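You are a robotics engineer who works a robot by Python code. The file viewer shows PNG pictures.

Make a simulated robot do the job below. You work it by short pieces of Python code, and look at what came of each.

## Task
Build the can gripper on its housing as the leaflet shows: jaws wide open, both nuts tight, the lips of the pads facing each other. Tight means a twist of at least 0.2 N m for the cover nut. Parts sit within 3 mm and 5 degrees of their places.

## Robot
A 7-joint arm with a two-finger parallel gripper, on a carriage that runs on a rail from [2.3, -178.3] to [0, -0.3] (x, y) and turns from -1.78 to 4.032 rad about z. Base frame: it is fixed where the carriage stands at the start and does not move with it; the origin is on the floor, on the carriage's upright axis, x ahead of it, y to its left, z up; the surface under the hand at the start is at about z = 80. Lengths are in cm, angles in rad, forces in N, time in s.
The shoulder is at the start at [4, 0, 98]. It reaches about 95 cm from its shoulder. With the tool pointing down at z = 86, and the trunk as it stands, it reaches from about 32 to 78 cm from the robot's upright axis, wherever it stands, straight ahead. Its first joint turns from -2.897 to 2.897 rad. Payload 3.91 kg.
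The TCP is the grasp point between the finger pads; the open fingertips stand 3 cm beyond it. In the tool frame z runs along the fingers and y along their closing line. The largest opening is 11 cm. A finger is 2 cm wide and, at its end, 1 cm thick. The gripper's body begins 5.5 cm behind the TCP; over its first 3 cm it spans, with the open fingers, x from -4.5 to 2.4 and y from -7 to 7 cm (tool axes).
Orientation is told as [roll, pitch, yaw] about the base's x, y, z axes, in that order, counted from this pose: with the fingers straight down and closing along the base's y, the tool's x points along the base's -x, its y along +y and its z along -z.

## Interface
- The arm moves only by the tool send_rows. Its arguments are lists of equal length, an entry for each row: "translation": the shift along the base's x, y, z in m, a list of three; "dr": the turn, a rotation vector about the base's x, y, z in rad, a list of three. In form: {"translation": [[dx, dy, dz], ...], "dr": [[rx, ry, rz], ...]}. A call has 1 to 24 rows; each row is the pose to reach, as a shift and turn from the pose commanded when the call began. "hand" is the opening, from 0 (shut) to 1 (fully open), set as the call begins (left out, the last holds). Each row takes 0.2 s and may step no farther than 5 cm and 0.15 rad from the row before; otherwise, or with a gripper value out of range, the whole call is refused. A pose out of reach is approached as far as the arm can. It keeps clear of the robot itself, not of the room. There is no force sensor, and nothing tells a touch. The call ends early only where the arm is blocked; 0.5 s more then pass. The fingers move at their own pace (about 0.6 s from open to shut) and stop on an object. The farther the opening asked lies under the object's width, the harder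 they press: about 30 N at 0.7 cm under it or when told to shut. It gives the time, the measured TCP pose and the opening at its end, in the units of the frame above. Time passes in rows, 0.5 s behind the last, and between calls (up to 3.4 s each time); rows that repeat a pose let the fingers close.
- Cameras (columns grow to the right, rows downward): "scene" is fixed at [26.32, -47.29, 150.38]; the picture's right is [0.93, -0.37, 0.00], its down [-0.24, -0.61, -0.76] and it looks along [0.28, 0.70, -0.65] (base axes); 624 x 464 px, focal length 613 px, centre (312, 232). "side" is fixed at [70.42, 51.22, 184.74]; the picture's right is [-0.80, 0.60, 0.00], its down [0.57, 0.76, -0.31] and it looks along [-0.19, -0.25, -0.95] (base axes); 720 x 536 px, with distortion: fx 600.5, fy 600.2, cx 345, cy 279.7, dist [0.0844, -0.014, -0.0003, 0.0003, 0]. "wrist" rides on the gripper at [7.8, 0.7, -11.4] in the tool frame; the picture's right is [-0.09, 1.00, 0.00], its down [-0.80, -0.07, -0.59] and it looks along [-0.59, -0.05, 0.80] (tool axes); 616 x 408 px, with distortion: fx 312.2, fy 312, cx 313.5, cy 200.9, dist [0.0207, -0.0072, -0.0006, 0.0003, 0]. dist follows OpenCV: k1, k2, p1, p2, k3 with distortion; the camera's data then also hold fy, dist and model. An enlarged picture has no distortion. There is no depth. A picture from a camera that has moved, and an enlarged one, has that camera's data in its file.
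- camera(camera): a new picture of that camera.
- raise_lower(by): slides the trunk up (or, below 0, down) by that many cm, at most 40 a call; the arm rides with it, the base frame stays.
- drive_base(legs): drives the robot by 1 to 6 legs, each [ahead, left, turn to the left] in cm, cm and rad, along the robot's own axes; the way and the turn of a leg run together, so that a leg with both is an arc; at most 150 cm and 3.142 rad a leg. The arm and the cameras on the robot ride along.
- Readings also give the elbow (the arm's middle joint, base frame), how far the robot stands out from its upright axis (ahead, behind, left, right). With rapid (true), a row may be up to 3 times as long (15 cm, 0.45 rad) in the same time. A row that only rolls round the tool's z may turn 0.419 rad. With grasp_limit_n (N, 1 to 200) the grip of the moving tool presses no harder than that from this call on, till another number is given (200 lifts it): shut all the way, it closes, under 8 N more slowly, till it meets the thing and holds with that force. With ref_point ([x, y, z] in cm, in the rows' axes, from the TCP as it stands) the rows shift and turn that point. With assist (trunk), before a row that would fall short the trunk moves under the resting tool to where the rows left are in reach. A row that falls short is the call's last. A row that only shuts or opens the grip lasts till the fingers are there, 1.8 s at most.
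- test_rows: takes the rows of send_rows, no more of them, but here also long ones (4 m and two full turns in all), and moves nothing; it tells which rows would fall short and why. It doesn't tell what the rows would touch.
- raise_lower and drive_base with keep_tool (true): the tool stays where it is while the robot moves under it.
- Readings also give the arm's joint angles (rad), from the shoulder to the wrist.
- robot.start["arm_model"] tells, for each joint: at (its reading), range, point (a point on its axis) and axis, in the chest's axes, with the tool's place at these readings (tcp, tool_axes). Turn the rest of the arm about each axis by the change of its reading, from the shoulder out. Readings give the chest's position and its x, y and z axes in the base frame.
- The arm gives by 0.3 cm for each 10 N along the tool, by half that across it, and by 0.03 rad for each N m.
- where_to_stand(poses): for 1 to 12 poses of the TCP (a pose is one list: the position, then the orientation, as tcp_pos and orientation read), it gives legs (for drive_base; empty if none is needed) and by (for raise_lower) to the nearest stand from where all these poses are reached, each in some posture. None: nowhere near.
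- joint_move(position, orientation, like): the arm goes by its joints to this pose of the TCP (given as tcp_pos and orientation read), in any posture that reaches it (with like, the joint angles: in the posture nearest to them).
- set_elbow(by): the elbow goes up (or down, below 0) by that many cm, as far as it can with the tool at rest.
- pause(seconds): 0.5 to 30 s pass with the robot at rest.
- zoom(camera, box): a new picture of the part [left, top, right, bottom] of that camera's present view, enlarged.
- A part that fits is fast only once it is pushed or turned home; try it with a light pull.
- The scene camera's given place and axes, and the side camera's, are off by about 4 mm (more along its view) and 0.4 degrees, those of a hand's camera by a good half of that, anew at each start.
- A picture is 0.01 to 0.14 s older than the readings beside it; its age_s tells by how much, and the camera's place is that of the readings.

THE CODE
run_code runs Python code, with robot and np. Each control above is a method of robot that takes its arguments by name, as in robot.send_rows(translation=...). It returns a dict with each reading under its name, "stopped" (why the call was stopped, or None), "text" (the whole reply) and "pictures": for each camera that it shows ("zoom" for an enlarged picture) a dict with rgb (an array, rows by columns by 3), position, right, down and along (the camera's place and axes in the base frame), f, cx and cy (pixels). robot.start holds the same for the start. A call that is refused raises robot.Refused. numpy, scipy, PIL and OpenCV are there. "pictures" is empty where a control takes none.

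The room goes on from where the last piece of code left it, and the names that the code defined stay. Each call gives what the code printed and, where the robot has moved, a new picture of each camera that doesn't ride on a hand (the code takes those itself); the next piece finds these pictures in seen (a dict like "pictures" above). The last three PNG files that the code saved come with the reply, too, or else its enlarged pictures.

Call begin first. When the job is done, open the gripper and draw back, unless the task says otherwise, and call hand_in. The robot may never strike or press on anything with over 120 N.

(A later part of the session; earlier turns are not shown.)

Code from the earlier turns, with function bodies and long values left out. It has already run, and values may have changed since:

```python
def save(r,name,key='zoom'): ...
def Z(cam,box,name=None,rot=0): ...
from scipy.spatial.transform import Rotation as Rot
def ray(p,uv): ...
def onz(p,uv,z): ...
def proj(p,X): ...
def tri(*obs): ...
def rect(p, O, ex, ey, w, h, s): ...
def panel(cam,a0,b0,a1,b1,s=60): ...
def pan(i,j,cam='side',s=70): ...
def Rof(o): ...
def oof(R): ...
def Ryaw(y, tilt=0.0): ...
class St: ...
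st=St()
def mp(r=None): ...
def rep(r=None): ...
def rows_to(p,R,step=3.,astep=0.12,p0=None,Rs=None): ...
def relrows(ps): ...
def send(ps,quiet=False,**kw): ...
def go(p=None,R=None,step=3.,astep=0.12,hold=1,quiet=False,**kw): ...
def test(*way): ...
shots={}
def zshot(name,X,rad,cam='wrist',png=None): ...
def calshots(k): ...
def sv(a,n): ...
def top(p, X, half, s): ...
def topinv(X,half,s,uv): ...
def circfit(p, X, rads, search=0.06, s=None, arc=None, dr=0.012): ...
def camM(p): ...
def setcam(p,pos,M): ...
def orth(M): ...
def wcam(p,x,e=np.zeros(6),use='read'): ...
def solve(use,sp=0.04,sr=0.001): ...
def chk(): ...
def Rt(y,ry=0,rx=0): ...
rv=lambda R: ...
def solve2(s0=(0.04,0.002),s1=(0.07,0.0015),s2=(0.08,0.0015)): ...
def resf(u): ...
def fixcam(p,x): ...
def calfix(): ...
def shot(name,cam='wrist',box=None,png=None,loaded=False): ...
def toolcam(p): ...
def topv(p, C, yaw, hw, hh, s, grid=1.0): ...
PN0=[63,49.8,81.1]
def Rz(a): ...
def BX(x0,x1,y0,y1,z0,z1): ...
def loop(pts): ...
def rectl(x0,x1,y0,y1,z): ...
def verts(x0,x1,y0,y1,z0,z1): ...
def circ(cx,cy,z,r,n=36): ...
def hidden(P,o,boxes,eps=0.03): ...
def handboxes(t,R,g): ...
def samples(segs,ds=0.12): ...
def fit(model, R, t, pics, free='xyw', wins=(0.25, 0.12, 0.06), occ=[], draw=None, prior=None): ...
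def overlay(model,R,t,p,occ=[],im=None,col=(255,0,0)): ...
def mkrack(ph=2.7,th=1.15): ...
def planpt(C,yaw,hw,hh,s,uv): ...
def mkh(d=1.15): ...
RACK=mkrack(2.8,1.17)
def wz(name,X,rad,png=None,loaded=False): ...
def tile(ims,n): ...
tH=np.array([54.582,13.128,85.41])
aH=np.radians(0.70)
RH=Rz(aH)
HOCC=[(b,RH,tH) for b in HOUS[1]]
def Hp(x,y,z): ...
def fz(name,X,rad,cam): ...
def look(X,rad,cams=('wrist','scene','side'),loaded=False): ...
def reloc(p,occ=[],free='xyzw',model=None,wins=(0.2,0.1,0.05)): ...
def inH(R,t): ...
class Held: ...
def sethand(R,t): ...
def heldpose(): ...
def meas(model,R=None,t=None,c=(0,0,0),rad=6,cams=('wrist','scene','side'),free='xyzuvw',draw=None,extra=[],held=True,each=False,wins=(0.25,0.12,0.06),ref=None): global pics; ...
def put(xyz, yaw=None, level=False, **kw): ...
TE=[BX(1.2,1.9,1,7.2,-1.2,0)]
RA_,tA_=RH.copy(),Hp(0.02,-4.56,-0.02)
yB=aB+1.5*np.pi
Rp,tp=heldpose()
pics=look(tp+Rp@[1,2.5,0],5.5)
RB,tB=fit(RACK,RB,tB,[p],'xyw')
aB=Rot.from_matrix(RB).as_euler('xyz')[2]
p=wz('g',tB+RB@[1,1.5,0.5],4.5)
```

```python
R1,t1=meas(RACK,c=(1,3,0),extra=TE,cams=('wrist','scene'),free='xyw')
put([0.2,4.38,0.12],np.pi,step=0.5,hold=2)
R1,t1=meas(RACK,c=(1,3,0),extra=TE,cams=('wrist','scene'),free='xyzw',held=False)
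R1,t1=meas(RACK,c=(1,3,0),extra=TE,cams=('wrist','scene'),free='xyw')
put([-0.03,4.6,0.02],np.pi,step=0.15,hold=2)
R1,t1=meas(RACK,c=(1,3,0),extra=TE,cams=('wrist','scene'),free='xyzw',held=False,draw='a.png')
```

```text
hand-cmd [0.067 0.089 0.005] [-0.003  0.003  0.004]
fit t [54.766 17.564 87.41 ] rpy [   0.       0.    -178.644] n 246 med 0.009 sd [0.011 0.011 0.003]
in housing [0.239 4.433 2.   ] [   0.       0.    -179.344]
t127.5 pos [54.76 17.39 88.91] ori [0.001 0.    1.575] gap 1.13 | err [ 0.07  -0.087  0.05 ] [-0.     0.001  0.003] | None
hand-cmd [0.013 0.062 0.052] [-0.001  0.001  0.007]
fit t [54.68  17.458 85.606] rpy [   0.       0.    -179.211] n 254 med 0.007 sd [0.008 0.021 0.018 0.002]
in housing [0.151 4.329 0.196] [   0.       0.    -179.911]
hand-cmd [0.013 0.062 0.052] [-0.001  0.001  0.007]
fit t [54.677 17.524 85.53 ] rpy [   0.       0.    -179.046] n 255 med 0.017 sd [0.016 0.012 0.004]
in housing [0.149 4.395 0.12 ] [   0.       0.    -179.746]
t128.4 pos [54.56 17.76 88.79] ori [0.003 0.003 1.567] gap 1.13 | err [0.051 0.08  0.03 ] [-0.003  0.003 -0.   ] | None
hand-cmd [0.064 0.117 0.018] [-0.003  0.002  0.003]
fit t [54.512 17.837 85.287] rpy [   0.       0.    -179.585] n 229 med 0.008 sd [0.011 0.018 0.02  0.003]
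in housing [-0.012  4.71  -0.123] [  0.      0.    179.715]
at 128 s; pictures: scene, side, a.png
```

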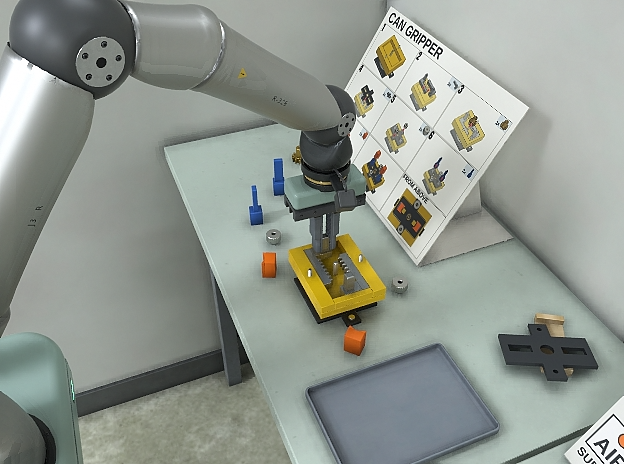

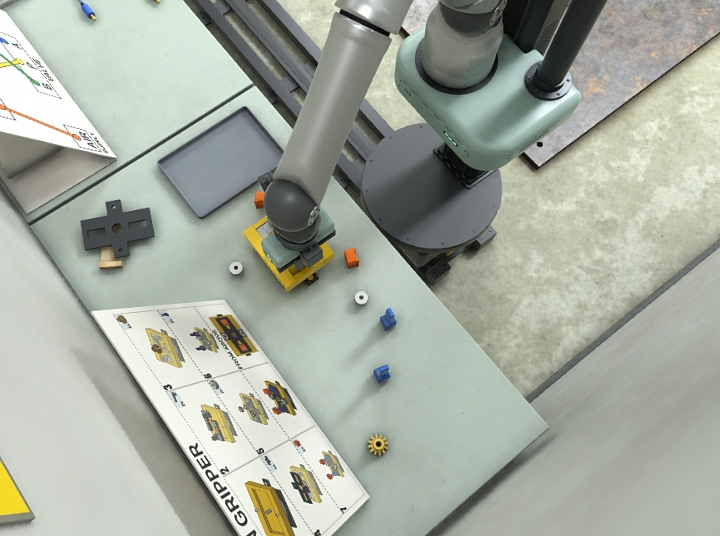

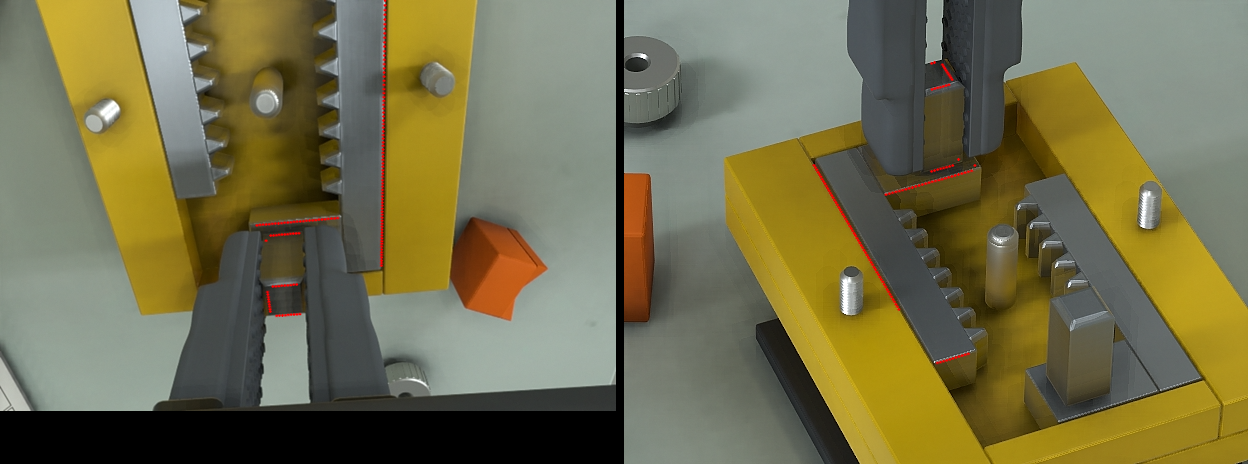

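```python
go(st.p+[0,-0.03,-0.05],hold=1)
go(hand=0.2,hold=4)
go(st.p+[0,0,5],step=1.5)
go(Hp(0,0,11),Ryaw(aH),hand=0.5,hold=2)
RB_=RH@Rz(np.pi);tB_=Hp(-0.02,4.6,-0.02)
p=reloc(wz('g',tH,7));
go([50,35,100],Ryaw(0.7))
q=zshot('q',tH,7,'side');q2=zshot('q2',tH,7,'scene')
for R_,t_ in((RA_,tA_),(RB_,tB_)):
    R1,t1=fit(RACK,R_,t_,[p,q,q2],'xyzw',occ=HOCC,wins=(0.12,0.06));print(inH(R1,t1))
sv(tile([topv(x,tH,aH,7,4,70,grid=1) for x in (p,q)],1),'a.png')
ps=zshot('pn_side',PN0,2.5,'side');pc=zshot('pn_scene',[63,49.8,81.5],2.5,'scene')
sv(tile([ps['rgb'],pc['rgb']],2),'b.png')
```

```text
t128.9 pos [54.56 17.67 88.71] ori [0.    0.002 1.569] gap 1.13 | err [0.051 0.02  0.   ] [-0.002  0.     0.002] | None
t130.3 pos [54.56 17.67 88.71] ori [0.    0.001 1.569] gap 2.24 | err [0.051 0.02  0.   ] [-0.001  0.     0.002] | None
t131.5 pos [54.55 17.72 93.86] ori [-0.002  0.001  1.569] gap 2.24 | err [0.041 0.07  0.15 ] [-0.001 -0.002  0.002] | None
t134.6 pos [54.55 13.08 96.4 ] ori [ 0.    -0.006  0.011] gap 5.55 | err [-0.032 -0.048 -0.01 ] [ 0.    -0.006 -0.001] | None
fit t [54.554 13.107 85.455] rpy [0.    0.    0.619] n 565 med 0.008 sd [0.007 0.004 0.012 0.001]
  hand-cmd [-0.011  0.022 -0.051] [ 0.    -0.004  0.001]
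t136.8 pos [49.88 35.07 99.97] ori [0.003 0.005 0.703] gap 5.55 | err [-0.12  0.07 -0.03] [-0.001  0.006  0.003] | None
fit t [54.661  8.568 85.357] rpy [0.    0.    0.871] n 707 med 0.009 sd [0.006 0.006 0.008 0.002]
(array([ 0.023, -4.561, -0.053]), array([0.   , 0.   , 0.171]))
fit t [54.556 17.599 85.357] rpy [   0.       0.    -179.715] n 723 med 0.009 sd [0.005 0.006 0.012 0.002]
(array([ 0.028,  4.471, -0.053]), array([  0.   ,   0.   , 179.585]))
at 137 s; pictures: scene, side, a.png, b.png
```

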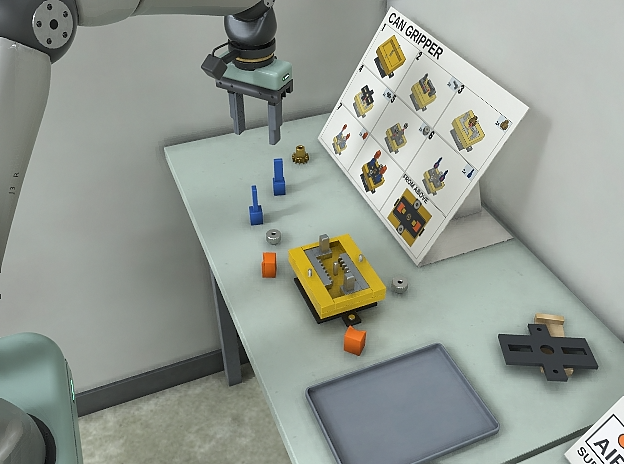

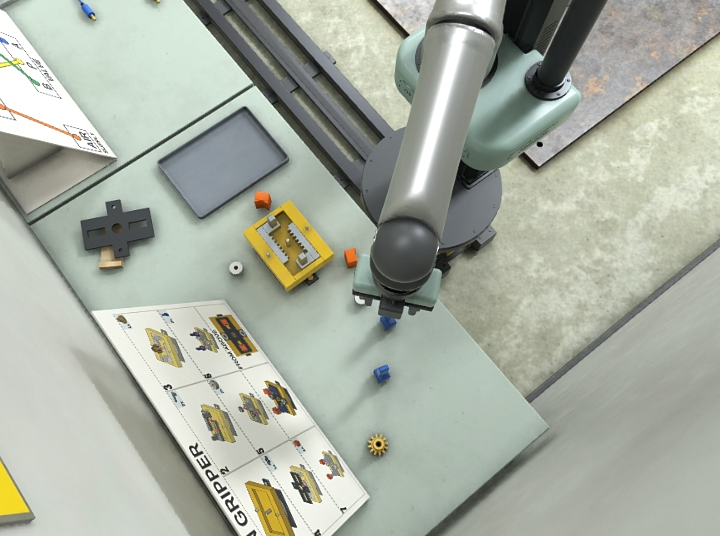

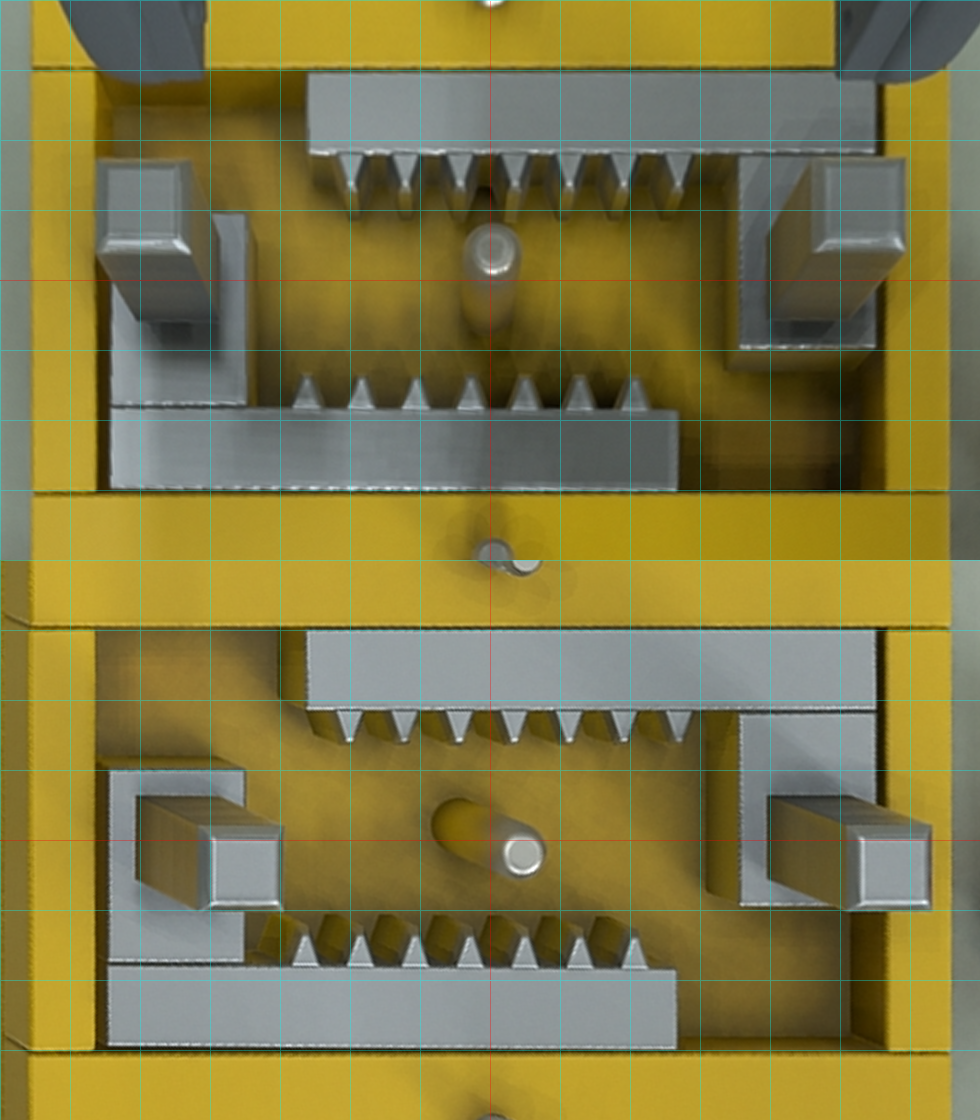

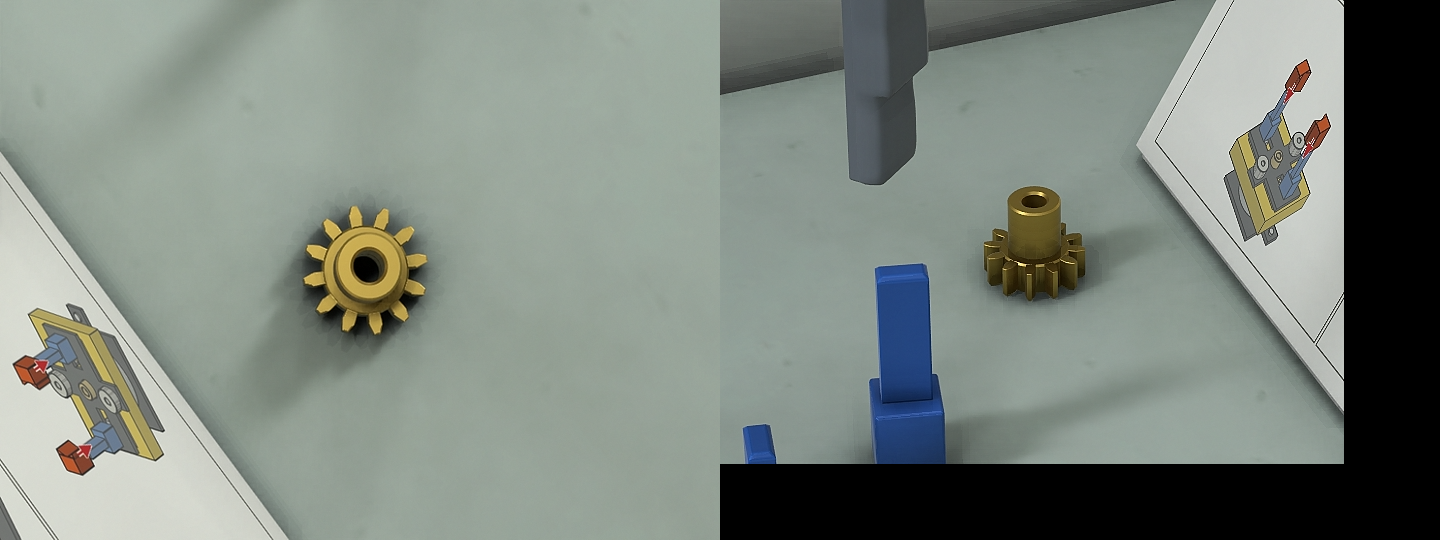

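```python
RB_,tB_=R1,t1
go(Hp(0.03,4.47,9),Ryaw(aH),hand=0.22,step=2.5)
go(Hp(0.03,4.47,3.35),step=1.2,hold=2)
R1,t1=meas(RACK,RB_,tB_,c=(1,2,0),extra=TE,cams=('wrist','scene'),free='xyw',held=False,wins=(0.12,0.06))
go(hand=0,hold=5)
R1,t1=meas(RACK,R1,t1,c=(1,2,0),extra=TE,cams=('wrist','scene'),free='xyw',wins=(0.12,0.06),each=True,draw='a.png')
```

```text
t139.0 pos [54.63 17.61 94.44] ori [0.006 0.002 0.015] gap 2.45 | err [0.073 0.012 0.03 ] [0.006 0.002 0.003] | None
t140.5 pos [54.62 17.5  88.77] ori [0.006 0.002 0.015] gap 2.45 | err [ 0.063 -0.098  0.01 ] [0.006 0.002 0.003] | None
hand-cmd [-0.059  0.069  0.04 ] [0.005 0.002 0.007]
fit t [54.507 17.615 85.357] rpy [   0.       0.    -179.566] n 382 med 0.011 sd [0.011 0.007 0.003]
in housing [-0.02   4.487 -0.053] [  0.      0.    179.734]
t142.1 pos [54.61 17.67 88.78] ori [0.005 0.002 0.017] gap 1.16 | err [0.053 0.072 0.02 ] [0.005 0.002 0.005] | None
hand-cmd [-0.001  0.025  0.032] [0.003 0.002 0.007]
fit t [54.497 17.652 85.357] rpy [   0.       0.    -179.343] n 239 med 0.012 sd [0.011 0.012 0.004]
in housing [-0.029  4.525 -0.053] [  0.      0.    179.957]
fit t [54.505 17.651 85.357] rpy [   0.       0.    -179.312] n 136 med 0.006 sd [0.011 0.012 0.003]
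fit t [54.476 17.657 85.357] rpy [   0.       0.    -179.296] n 103 med 0.005 sd [0.012 0.019 0.003]
at 142 s; pictures: scene, side, a.png
```

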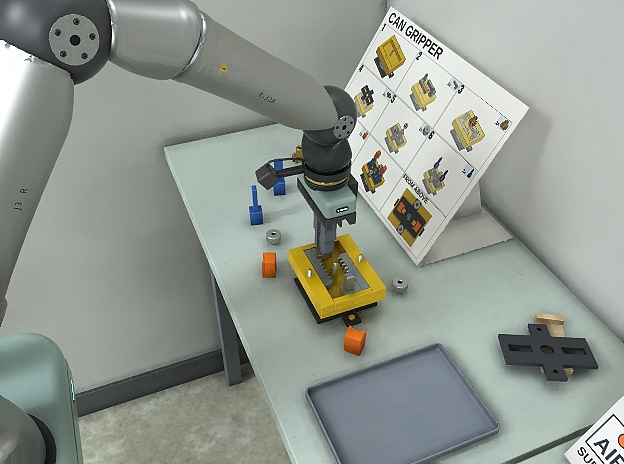

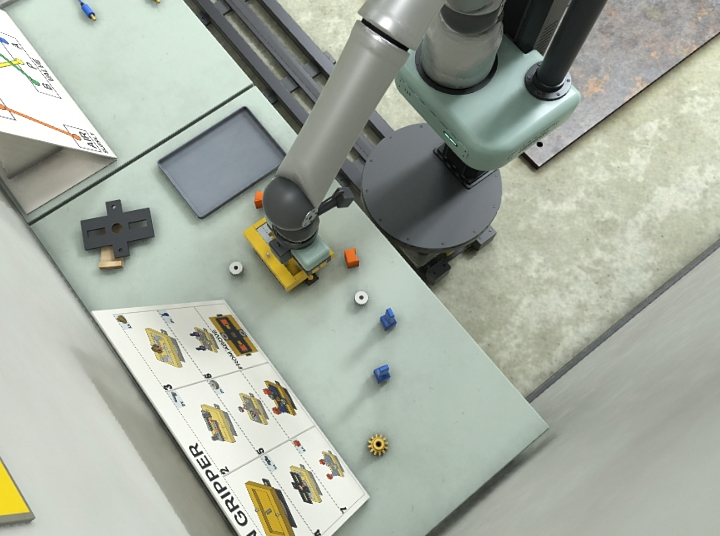

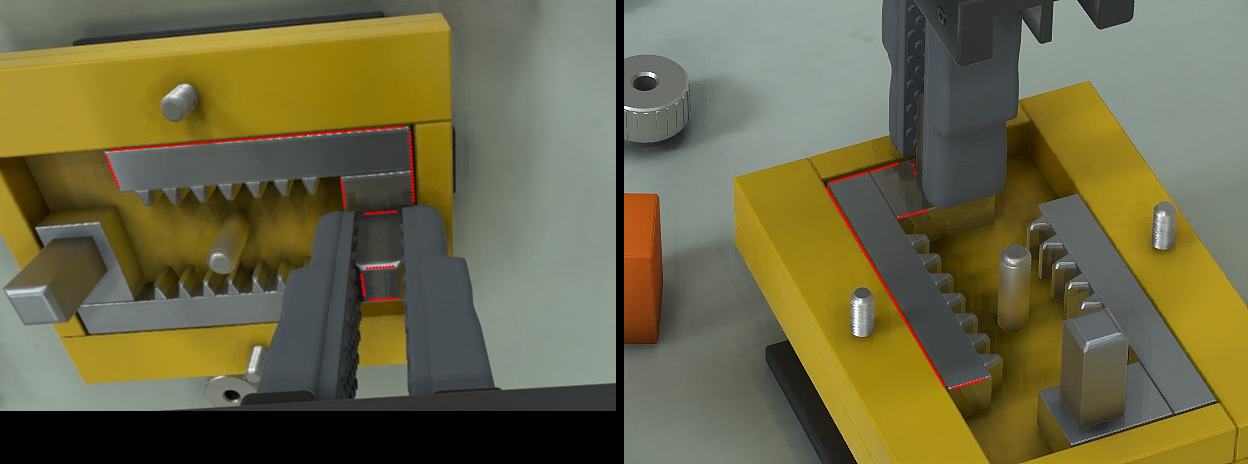

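```python
mk=dict(c=(1,2,0),extra=TE,cams=('wrist','scene'),free='xyw',wins=(0.12,0.06))
go(st.p+[0,0.08,0],hold=1)
R1,t1=meas(RACK,**mk)
go(hand=0.2,hold=4)
RB_,tB_=meas(RACK,R1,t1,held=False,**mk)
go(st.p+[0,0,4.5],step=1.5,hold=0)
PLACED=[(b,RB_,tB_) for b in RACK[1]+TE]
go(Hp(0.0,-4.6,7.8),hold=0)
go(Hp(0.0,-4.6,3.35),step=1.2,hold=2)
R1,t1=meas(RACK,RA_,Hp(0.02,-4.56,-0.05),held=False,**mk)
```

```text
t142.6 pos [54.59 17.66 88.78] ori [0.005 0.002 0.015] gap 1.16 | err [ 0.033 -0.018  0.02 ] [0.005 0.002 0.003] | None
hand-cmd [0.021 0.002 0.047] [0.004 0.002 0.007]
fit t [54.525 17.712 85.357] rpy [   0.       0.    -179.347] n 238 med 0.016 sd [0.011 0.015 0.003]
in housing [-0.001  4.584 -0.053] [  0.      0.    179.953]
t144.0 pos [54.59 17.67 88.78] ori [0.005 0.002 0.017] gap 2.28 | err [ 0.033 -0.008  0.02 ] [0.005 0.002 0.005] | None
hand-cmd [0.018 0.029 0.062] [0.004 0.002 0.007]
fit t [54.536 17.717 85.357] rpy [   0.       0.    -179.449] n 370 med 0.011 sd [0.012 0.007 0.003]
in housing [ 0.01   4.589 -0.053] [  0.      0.    179.851]
t145.1 pos [54.66 17.75 93.37] ori [0.005 0.002 0.015] gap 2.28 | err [0.103 0.072 0.11 ] [0.005 0.002 0.003] | None
t146.3 pos [54.64  8.44 93.36] ori [0.005 0.002 0.017] gap 2.28 | err [ 0.002 -0.088  0.15 ] [0.005 0.002 0.005] | None
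t147.5 pos [54.75  8.56 88.6 ] ori [0.005 0.002 0.015] gap 2.28 | err [ 0.112  0.032 -0.16 ] [0.005 0.002 0.003] | None
hand-cmd [0.015 0.041 0.003] [0.003 0.002 0.003]
fit t [54.659  8.589 85.36 ] rpy [0.    0.    0.936] n 302 med 0.009 sd [0.012 0.006 0.003]
in housing [ 0.022 -4.54  -0.05 ] [0.    0.    0.236]
at 148 s; pictures: scene, side, 526_zoom.png, 531_zoom.png, 532_zoom.png
```

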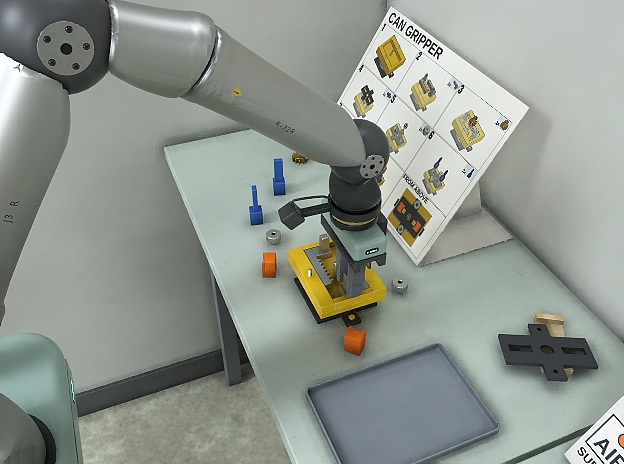

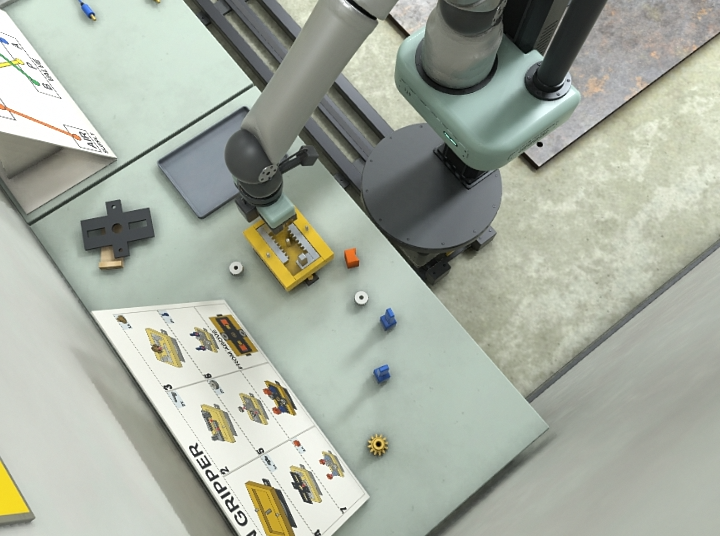

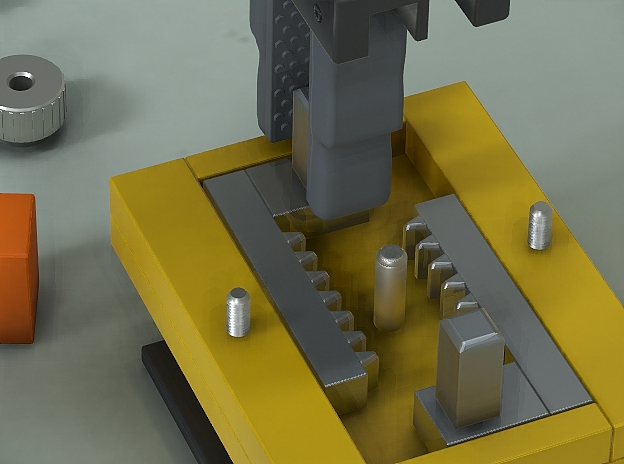

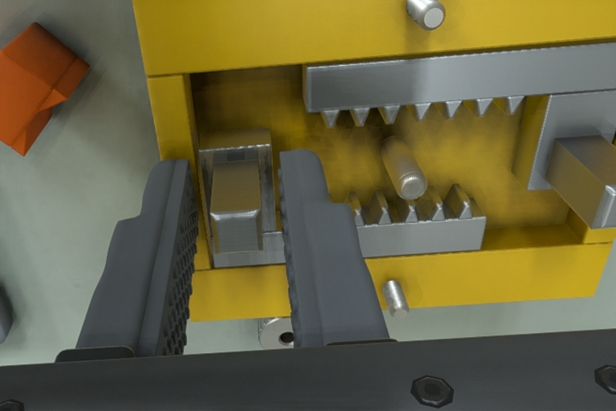

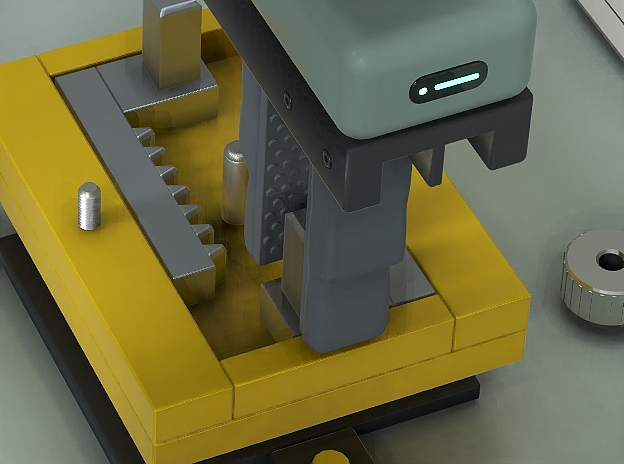

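```python
go(st.p+[0,-0.06,0],hand=0,hold=5)
R1,t1=meas(RACK,R1,t1,**mk)
go(hand=0.2,hold=4)
RA_,tA_=meas(RACK,R1,t1,held=False,**mk)
go(st.p+[0,0,7],step=1.5,hold=0)
PLACED=[(b,R_,t_) for b in RACK[1]+TE for R_,t_ in((RA_,tA_),(RB_,tB_))]
ps=shots['pn_side'];pc=shots['pn_scene']
X,e=tri((ps,(373,266)),(pc,(1034-720,200)));print(X,e)
sv(tile([topv(ps,[X[0],X[1],81.1],0,2.2,2.2,130,grid=0.5),topv(ps,X,0,2.2,2.2,130,grid=0.5),topv(pc,[X[0],X[1],81.1],0,2.2,2.2,130,grid=0.5),topv(pc,X,0,2.2,2.2,130,grid=0.5)],2),'a.png')
```

```text
t149.1 pos [54.75  8.56 88.61] ori [0.002 0.    0.017] gap 1.15 | err [ 0.112  0.092 -0.15 ] [0.002 0.    0.005] | None
hand-cmd [-0.059  0.127  0.114] [0.002 0.001 0.004]
fit t [54.646  8.605 85.36 ] rpy [0.    0.    0.968] n 144 med 0.011 sd [0.012 0.022 0.003]
in housing [ 0.009 -4.524 -0.05 ] [0.    0.    0.268]
t150.5 pos [54.75  8.56 88.65] ori [0.002 0.    0.017] gap 2.22 | err [ 0.112  0.092 -0.11 ] [0.002 0.    0.005] | None
hand-cmd [-0.062  0.12   0.149] [0.002 0.001 0.003]
fit t [54.658  8.588 85.36 ] rpy [0.    0.    1.073] n 306 med 0.013 sd [0.011 0.008 0.003]
in housing [ 0.02  -4.541 -0.05 ] [0.    0.    0.373]
t151.9 pos [54.64  8.48 95.85] ori [0.002 0.    0.017] gap 2.22 | err [0.002 0.012 0.09 ] [0.002 0.    0.005] | None
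[62.833 49.78  82.922] [0.07, 0.07]
at 152 s; pictures: scene, side, a.png
```

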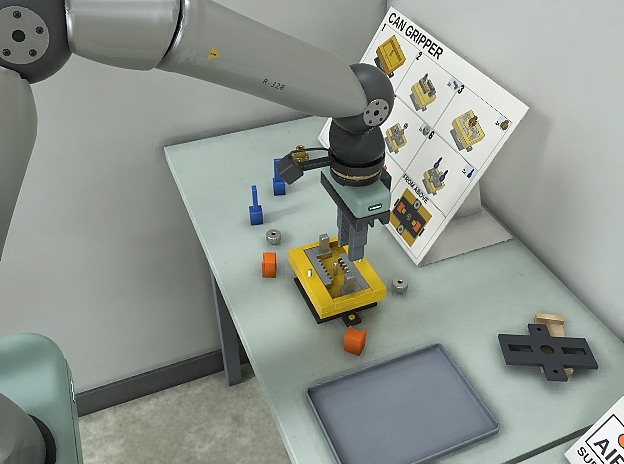

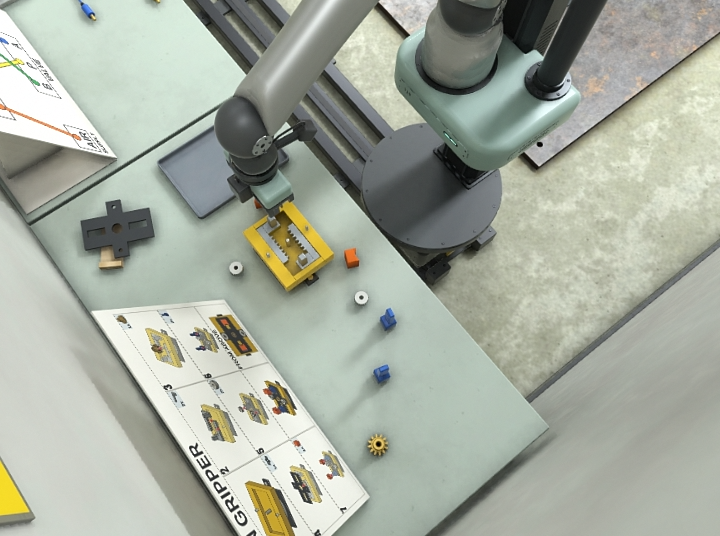

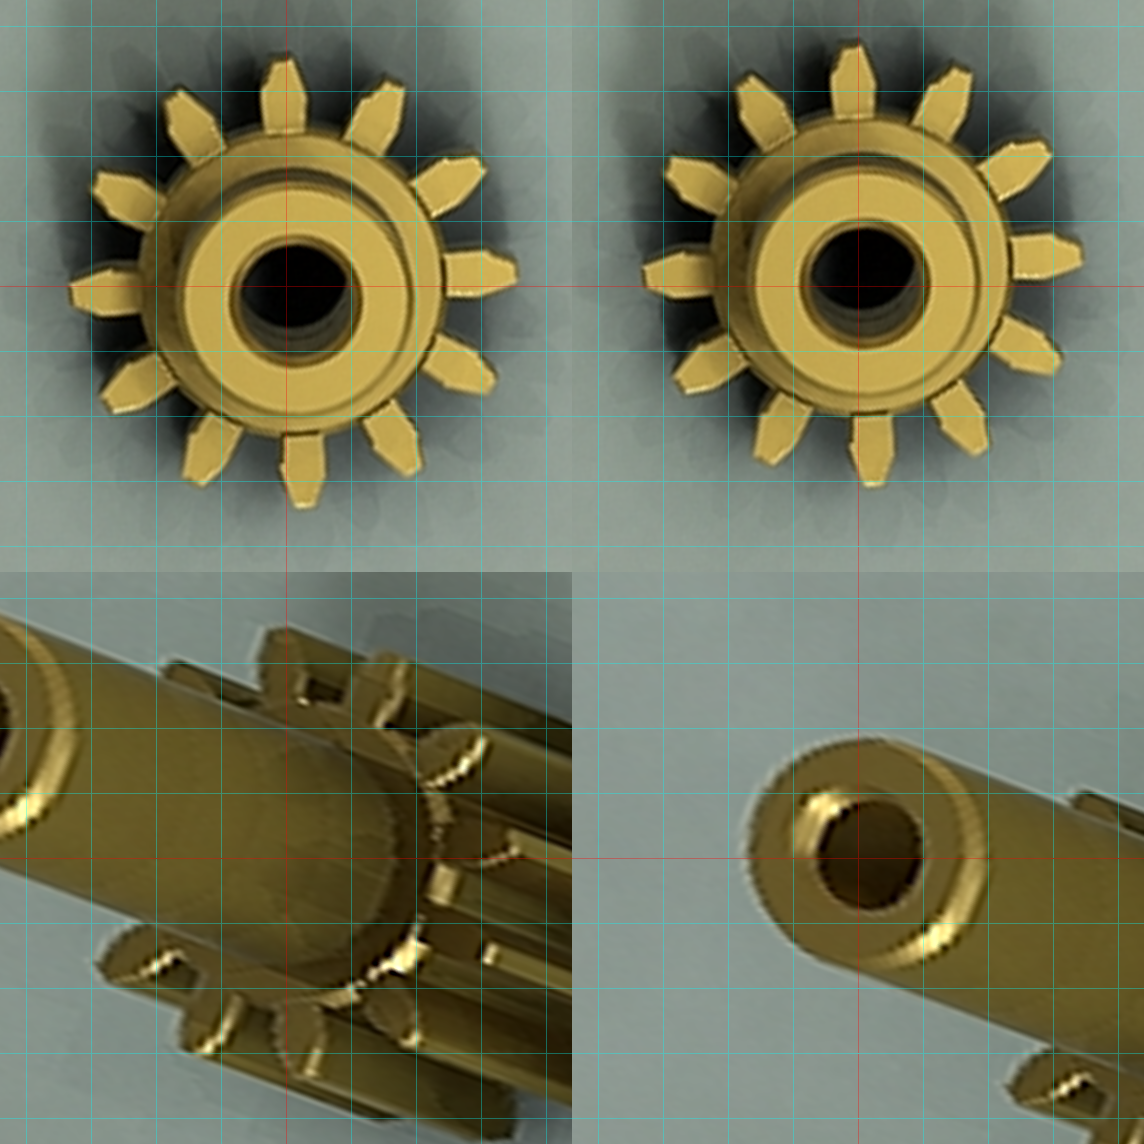

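```python
def mkpin(hh=1.82):
    s=circ(0,0,hh,0.85)+circ(0,0,hh,0.49,24);b=[]
    for k in range(12):
        A=Rz(k*np.pi/6);pts=[A@np.array(q) for q in[(1.2,-.165,0),(1.42,-.17,0),(1.72,-.07,0),(1.72,.07,0),(1.42,.17,0),(1.2,.165,0)]]
        s+=[(pts[i],pts[i+1]) for i in range(5)]
    for a in np.linspace(0.15,np.pi/2-0.15,5): b.append(BX(-.96*np.cos(a),.96*np.cos(a),-.96*np.sin(a),.96*np.sin(a),-1.1,hh))
    return s,b
PIN=mkpin();PE=[BX(-1.75,1.75,-1.75,1.75,-1.1,0)]
RP,tP=fit(PIN,Rz(np.radians(2.9)),[62.85,49.73,81.1],[ps],'xyw',wins=(0.1,0.05))
yP=np.radians(31);RgP=Ryaw(yP,np.radians(12))
tip=np.array([tP[0],tP[1],81.52]);tip[:2]+=RgP[:2,2]*0.6;gP=tip-3*RgP[:,2];pre=gP-6*RgP[:,2]+[-1.5,-1,0]
go([55,38,98],RgP,hand=0.3)
test((pre,RgP),(gP-3*RgP[:,2],RgP),(gP,RgP))
```

```text
fit t [62.852 49.724 81.1  ] rpy [0.    0.    2.986] n 144 med 0.013 sd [0.011 0.01  0.006]
t154.5 pos [54.93 37.99 98.09] ori [-0.005 -0.211  0.54 ] gap 3.34 | err [-0.07 -0.01  0.09] [-0.003 -0.004 -0.002] | None
every row is in reach
at 155 s; pictures: scene, side
```

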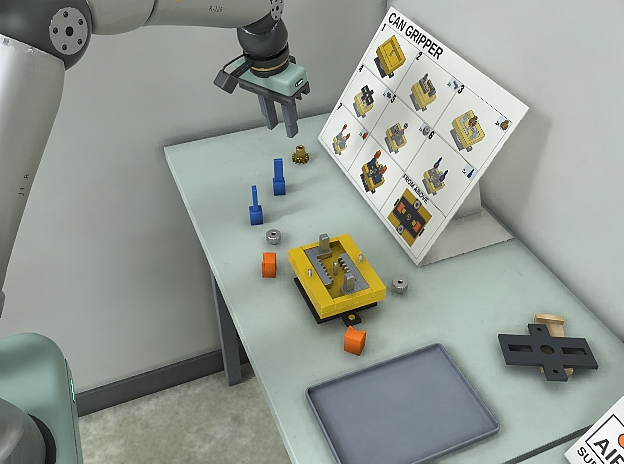

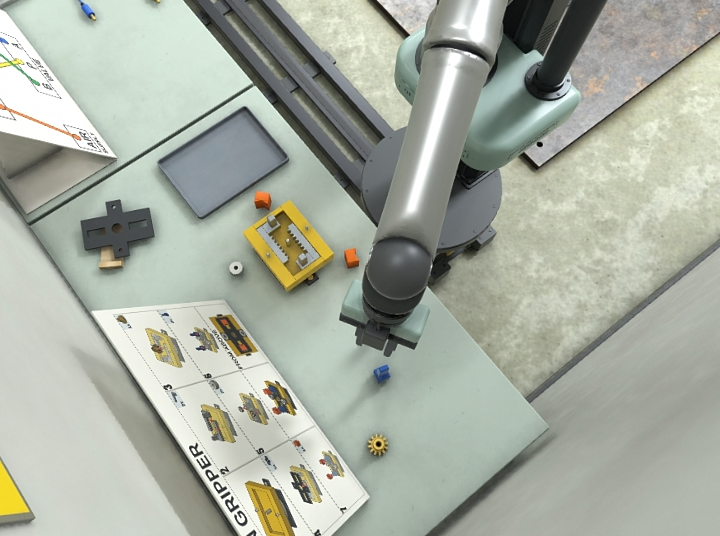

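```python
go(pre+[0,0,4],step=2,hold=0);go(pre,step=2,hold=0);go(gP-2.5*RgP[:,2],step=1.5,hold=2)
p=wz('g',tP+[0,0,0.7],3);R1,t1=fit(PIN,RP,tP,[p],'xyw',wins=(0.15,0.08,0.05));R2,t2=fit(PIN,RP,tP,[p,ps],'xyzw',wins=(0.15,0.08,0.05))
sv(overlay(PIN,R1,t1,p),'a.png')
```

```text
t156.2 pos [59.9  47.8  94.44] ori [-0.005 -0.211  0.54 ] gap 3.34 | err [ 0.045 -0.025  0.117] [-0.003 -0.004 -0.002] | None
t157.0 pos [59.98 47.73 90.44] ori [-0.005 -0.211  0.54 ] gap 3.34 | err [ 0.125 -0.095  0.117] [-0.003 -0.004 -0.002] | None
t158.0 pos [62.04 49.15 86.9 ] ori [-0.005 -0.211  0.54 ] gap 3.34 | err [ 0.061 -0.05   0.   ] [-0.003 -0.004 -0.002] | None
fit t [62.889 49.757 81.1  ] rpy [0.    0.    2.874] n 116 med 0.012 sd [0.015 0.02  0.012]
fit t [62.855 49.728 81.153] rpy [0.    0.    2.942] n 261 med 0.013 sd [0.009 0.009 0.021 0.006]
at 158 s; pictures: scene, side, a.png
```

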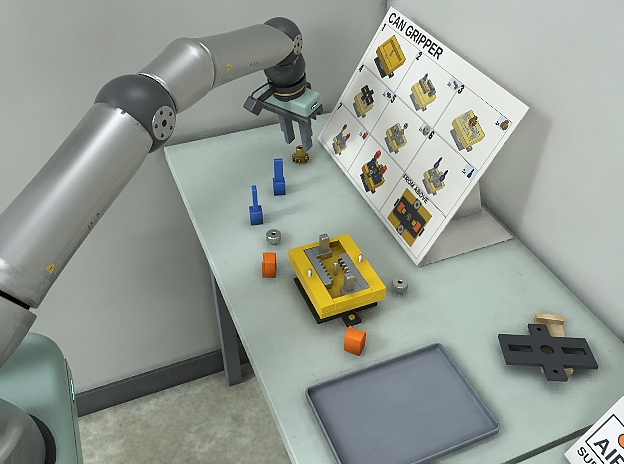

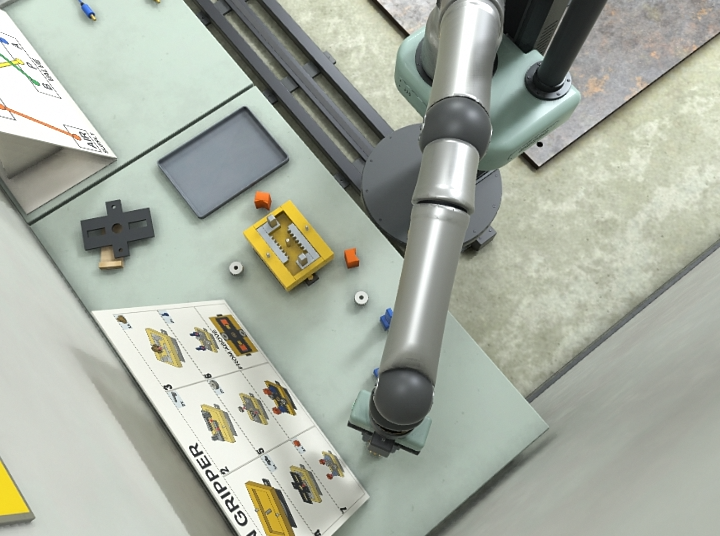

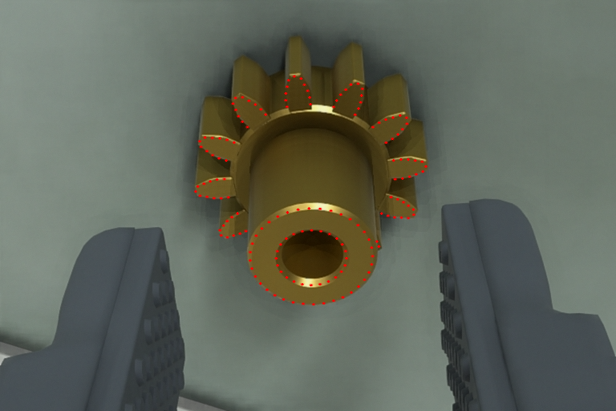

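```python
RP,tP=R2,t2
go(gP+[0,0,0.04],step=0.8,hold=2)
go(hand=0,hold=5);sethand(RP,tP)
go(st.p+[0,0,1.2],step=0.5,hold=0)
go(pre,step=1.5,hold=0);go(pre+[-1,0,6],step=2,hold=0)
Rp,tp=heldpose();sethand(Rp@Rz(np.pi/6),tp)
put([0,0,8],np.radians(1.3),step=2.5,hold=0)
put([0,0,2.8],np.radians(1.3),step=1.5,hold=2)
R1,t1=meas(PIN,c=(0,0,-1),rad=4.5,extra=PE,each=False,draw='a.png',wins=(0.2,0.1,0.05))
```

```text
t159.3 pos [62.51 49.58 84.55] ori [-0.005 -0.211  0.54 ] gap 3.34 | err [0.086 0.113 0.056] [-0.003 -0.004 -0.002] | None
t160.9 pos [62.51 49.58 84.56] ori [-0.003 -0.211  0.54 ] gap 1.74 | err [0.086 0.113 0.066] [-0.002 -0.003 -0.002] | None
t161.8 pos [62.4  49.59 85.75] ori [-0.005 -0.211  0.54 ] gap 1.74 | err [-0.024  0.123  0.056] [-0.003 -0.004 -0.002] | None
t163.1 pos [59.86 47.81 90.39] ori [-0.005 -0.211  0.54 ] gap 1.74 | err [ 0.005 -0.015  0.067] [-0.003 -0.004 -0.002] | None
t164.2 pos [58.8  47.74 96.28] ori [-0.005 -0.211  0.538] gap 1.74 | err [-0.055 -0.085 -0.043] [-0.003 -0.004 -0.004] | None
t167.6 pos [53.97 13.04 96.72] ori [-0.002 -0.21   0.006] gap 1.74 | err [-0.109 -0.086 -0.031] [-0.002 -0.001  0.005] | None
t168.8 pos [54.08 13.01 91.61] ori [-0.001 -0.209  0.005] gap 1.74 | err [ 0.001 -0.116  0.059] [-0.001  0.     0.004] | None
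hand-cmd [-0.058 -0.057  0.009] [-0.001  0.     0.005]
fit t [54.53 13.1  88.13] rpy [ 0.519 -0.054  2.558] n 121 med 0.01 sd [0.034 0.03  0.05  0.017 0.026 0.023]
in housing [-0.053 -0.027  2.72 ] [ 0.519 -0.054  1.858]
at 169 s; pictures: scene, side, a.png
```

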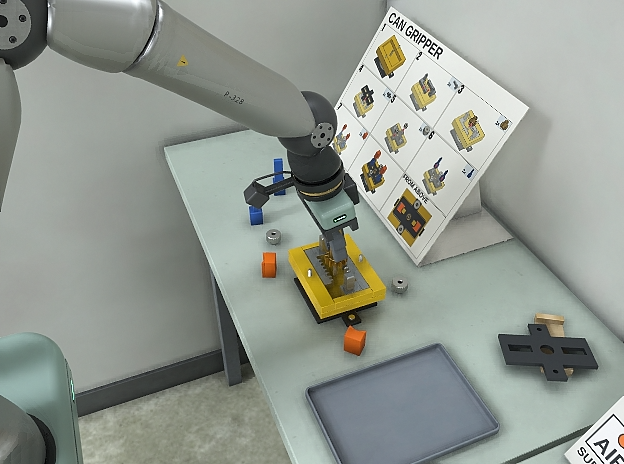

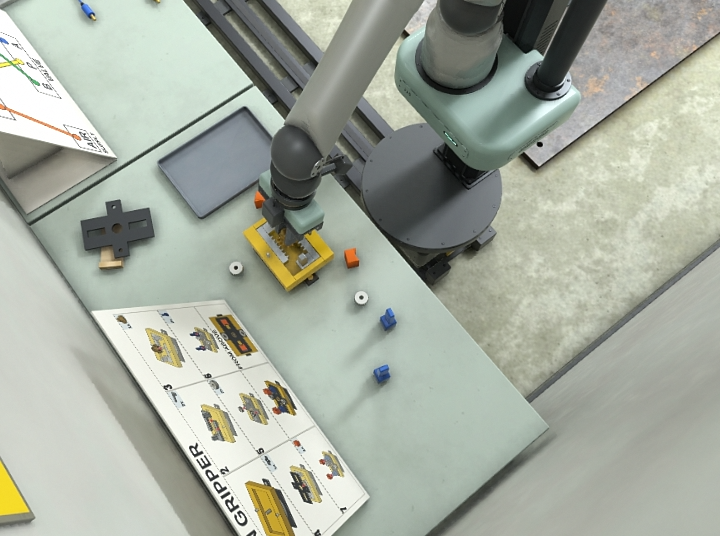

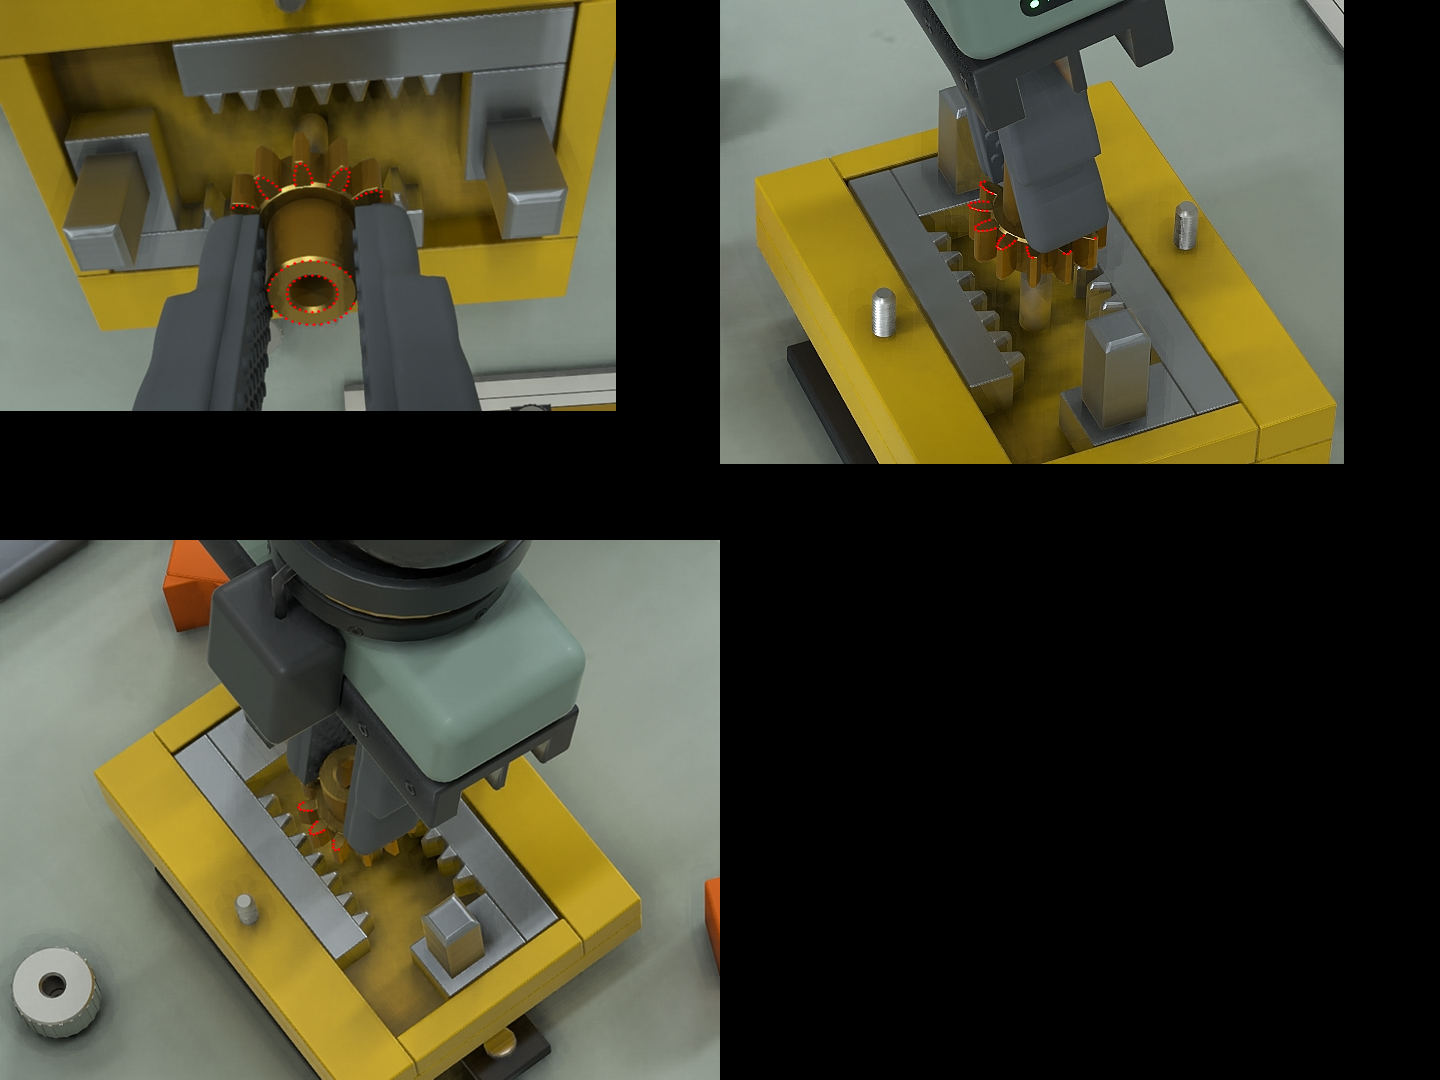

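```python
mk=dict(c=(0,0,-0.5),rad=4.5,extra=PE,wins=(0.2,0.1,0.05))
put([0,0,2.6],np.radians(1.3),hold=1)
put([0,0,1.35],np.radians(1.3),step=0.25,hold=2)
R1,t1=meas(PIN,held=False,**mk)
put([0,0,0.7],np.radians(1.3),step=0.2,hold=2)
R1,t1=meas(PIN,held=False,draw='a.png',**mk)
```

```text
t169.4 pos [54.22 13.13 91.45] ori [-0.001 -0.211 -0.009] gap 1.74 | err [ 0.088 -0.028  0.019] [-0.001 -0.002 -0.   ] | None
t170.8 pos [54.29 13.1  90.16] ori [-0.001 -0.211 -0.009] gap 1.74 | err [ 0.158 -0.058 -0.021] [-0.001 -0.002 -0.   ] | None
hand-cmd [-0.056 -0.016 -0.024] [-0.001 -0.001 -0.001]
fit t [54.591 13.138 86.712] rpy [-0.245 -0.05   1.369] n 122 med 0.009 sd [0.022 0.022 0.042 0.016 0.021 0.016]
in housing [0.01  0.01  1.302] [-0.245 -0.05   0.669]
t172.1 pos [54.25 13.1  89.57] ori [-0.001 -0.211 -0.009] gap 1.74 | err [ 0.118 -0.058  0.039] [-0.001 -0.002 -0.   ] | None
hand-cmd [-0.034 -0.016 -0.024] [-0.001 -0.001 -0.002]
fit t [54.617 13.137 86.053] rpy [-0.244 -0.206  1.185] n 119 med 0.009 sd [0.023 0.022 0.041 0.014 0.024 0.014]
in housing [0.035 0.009 0.643] [-0.244 -0.206  0.485]
at 172 s; pictures: scene, side, a.png
```

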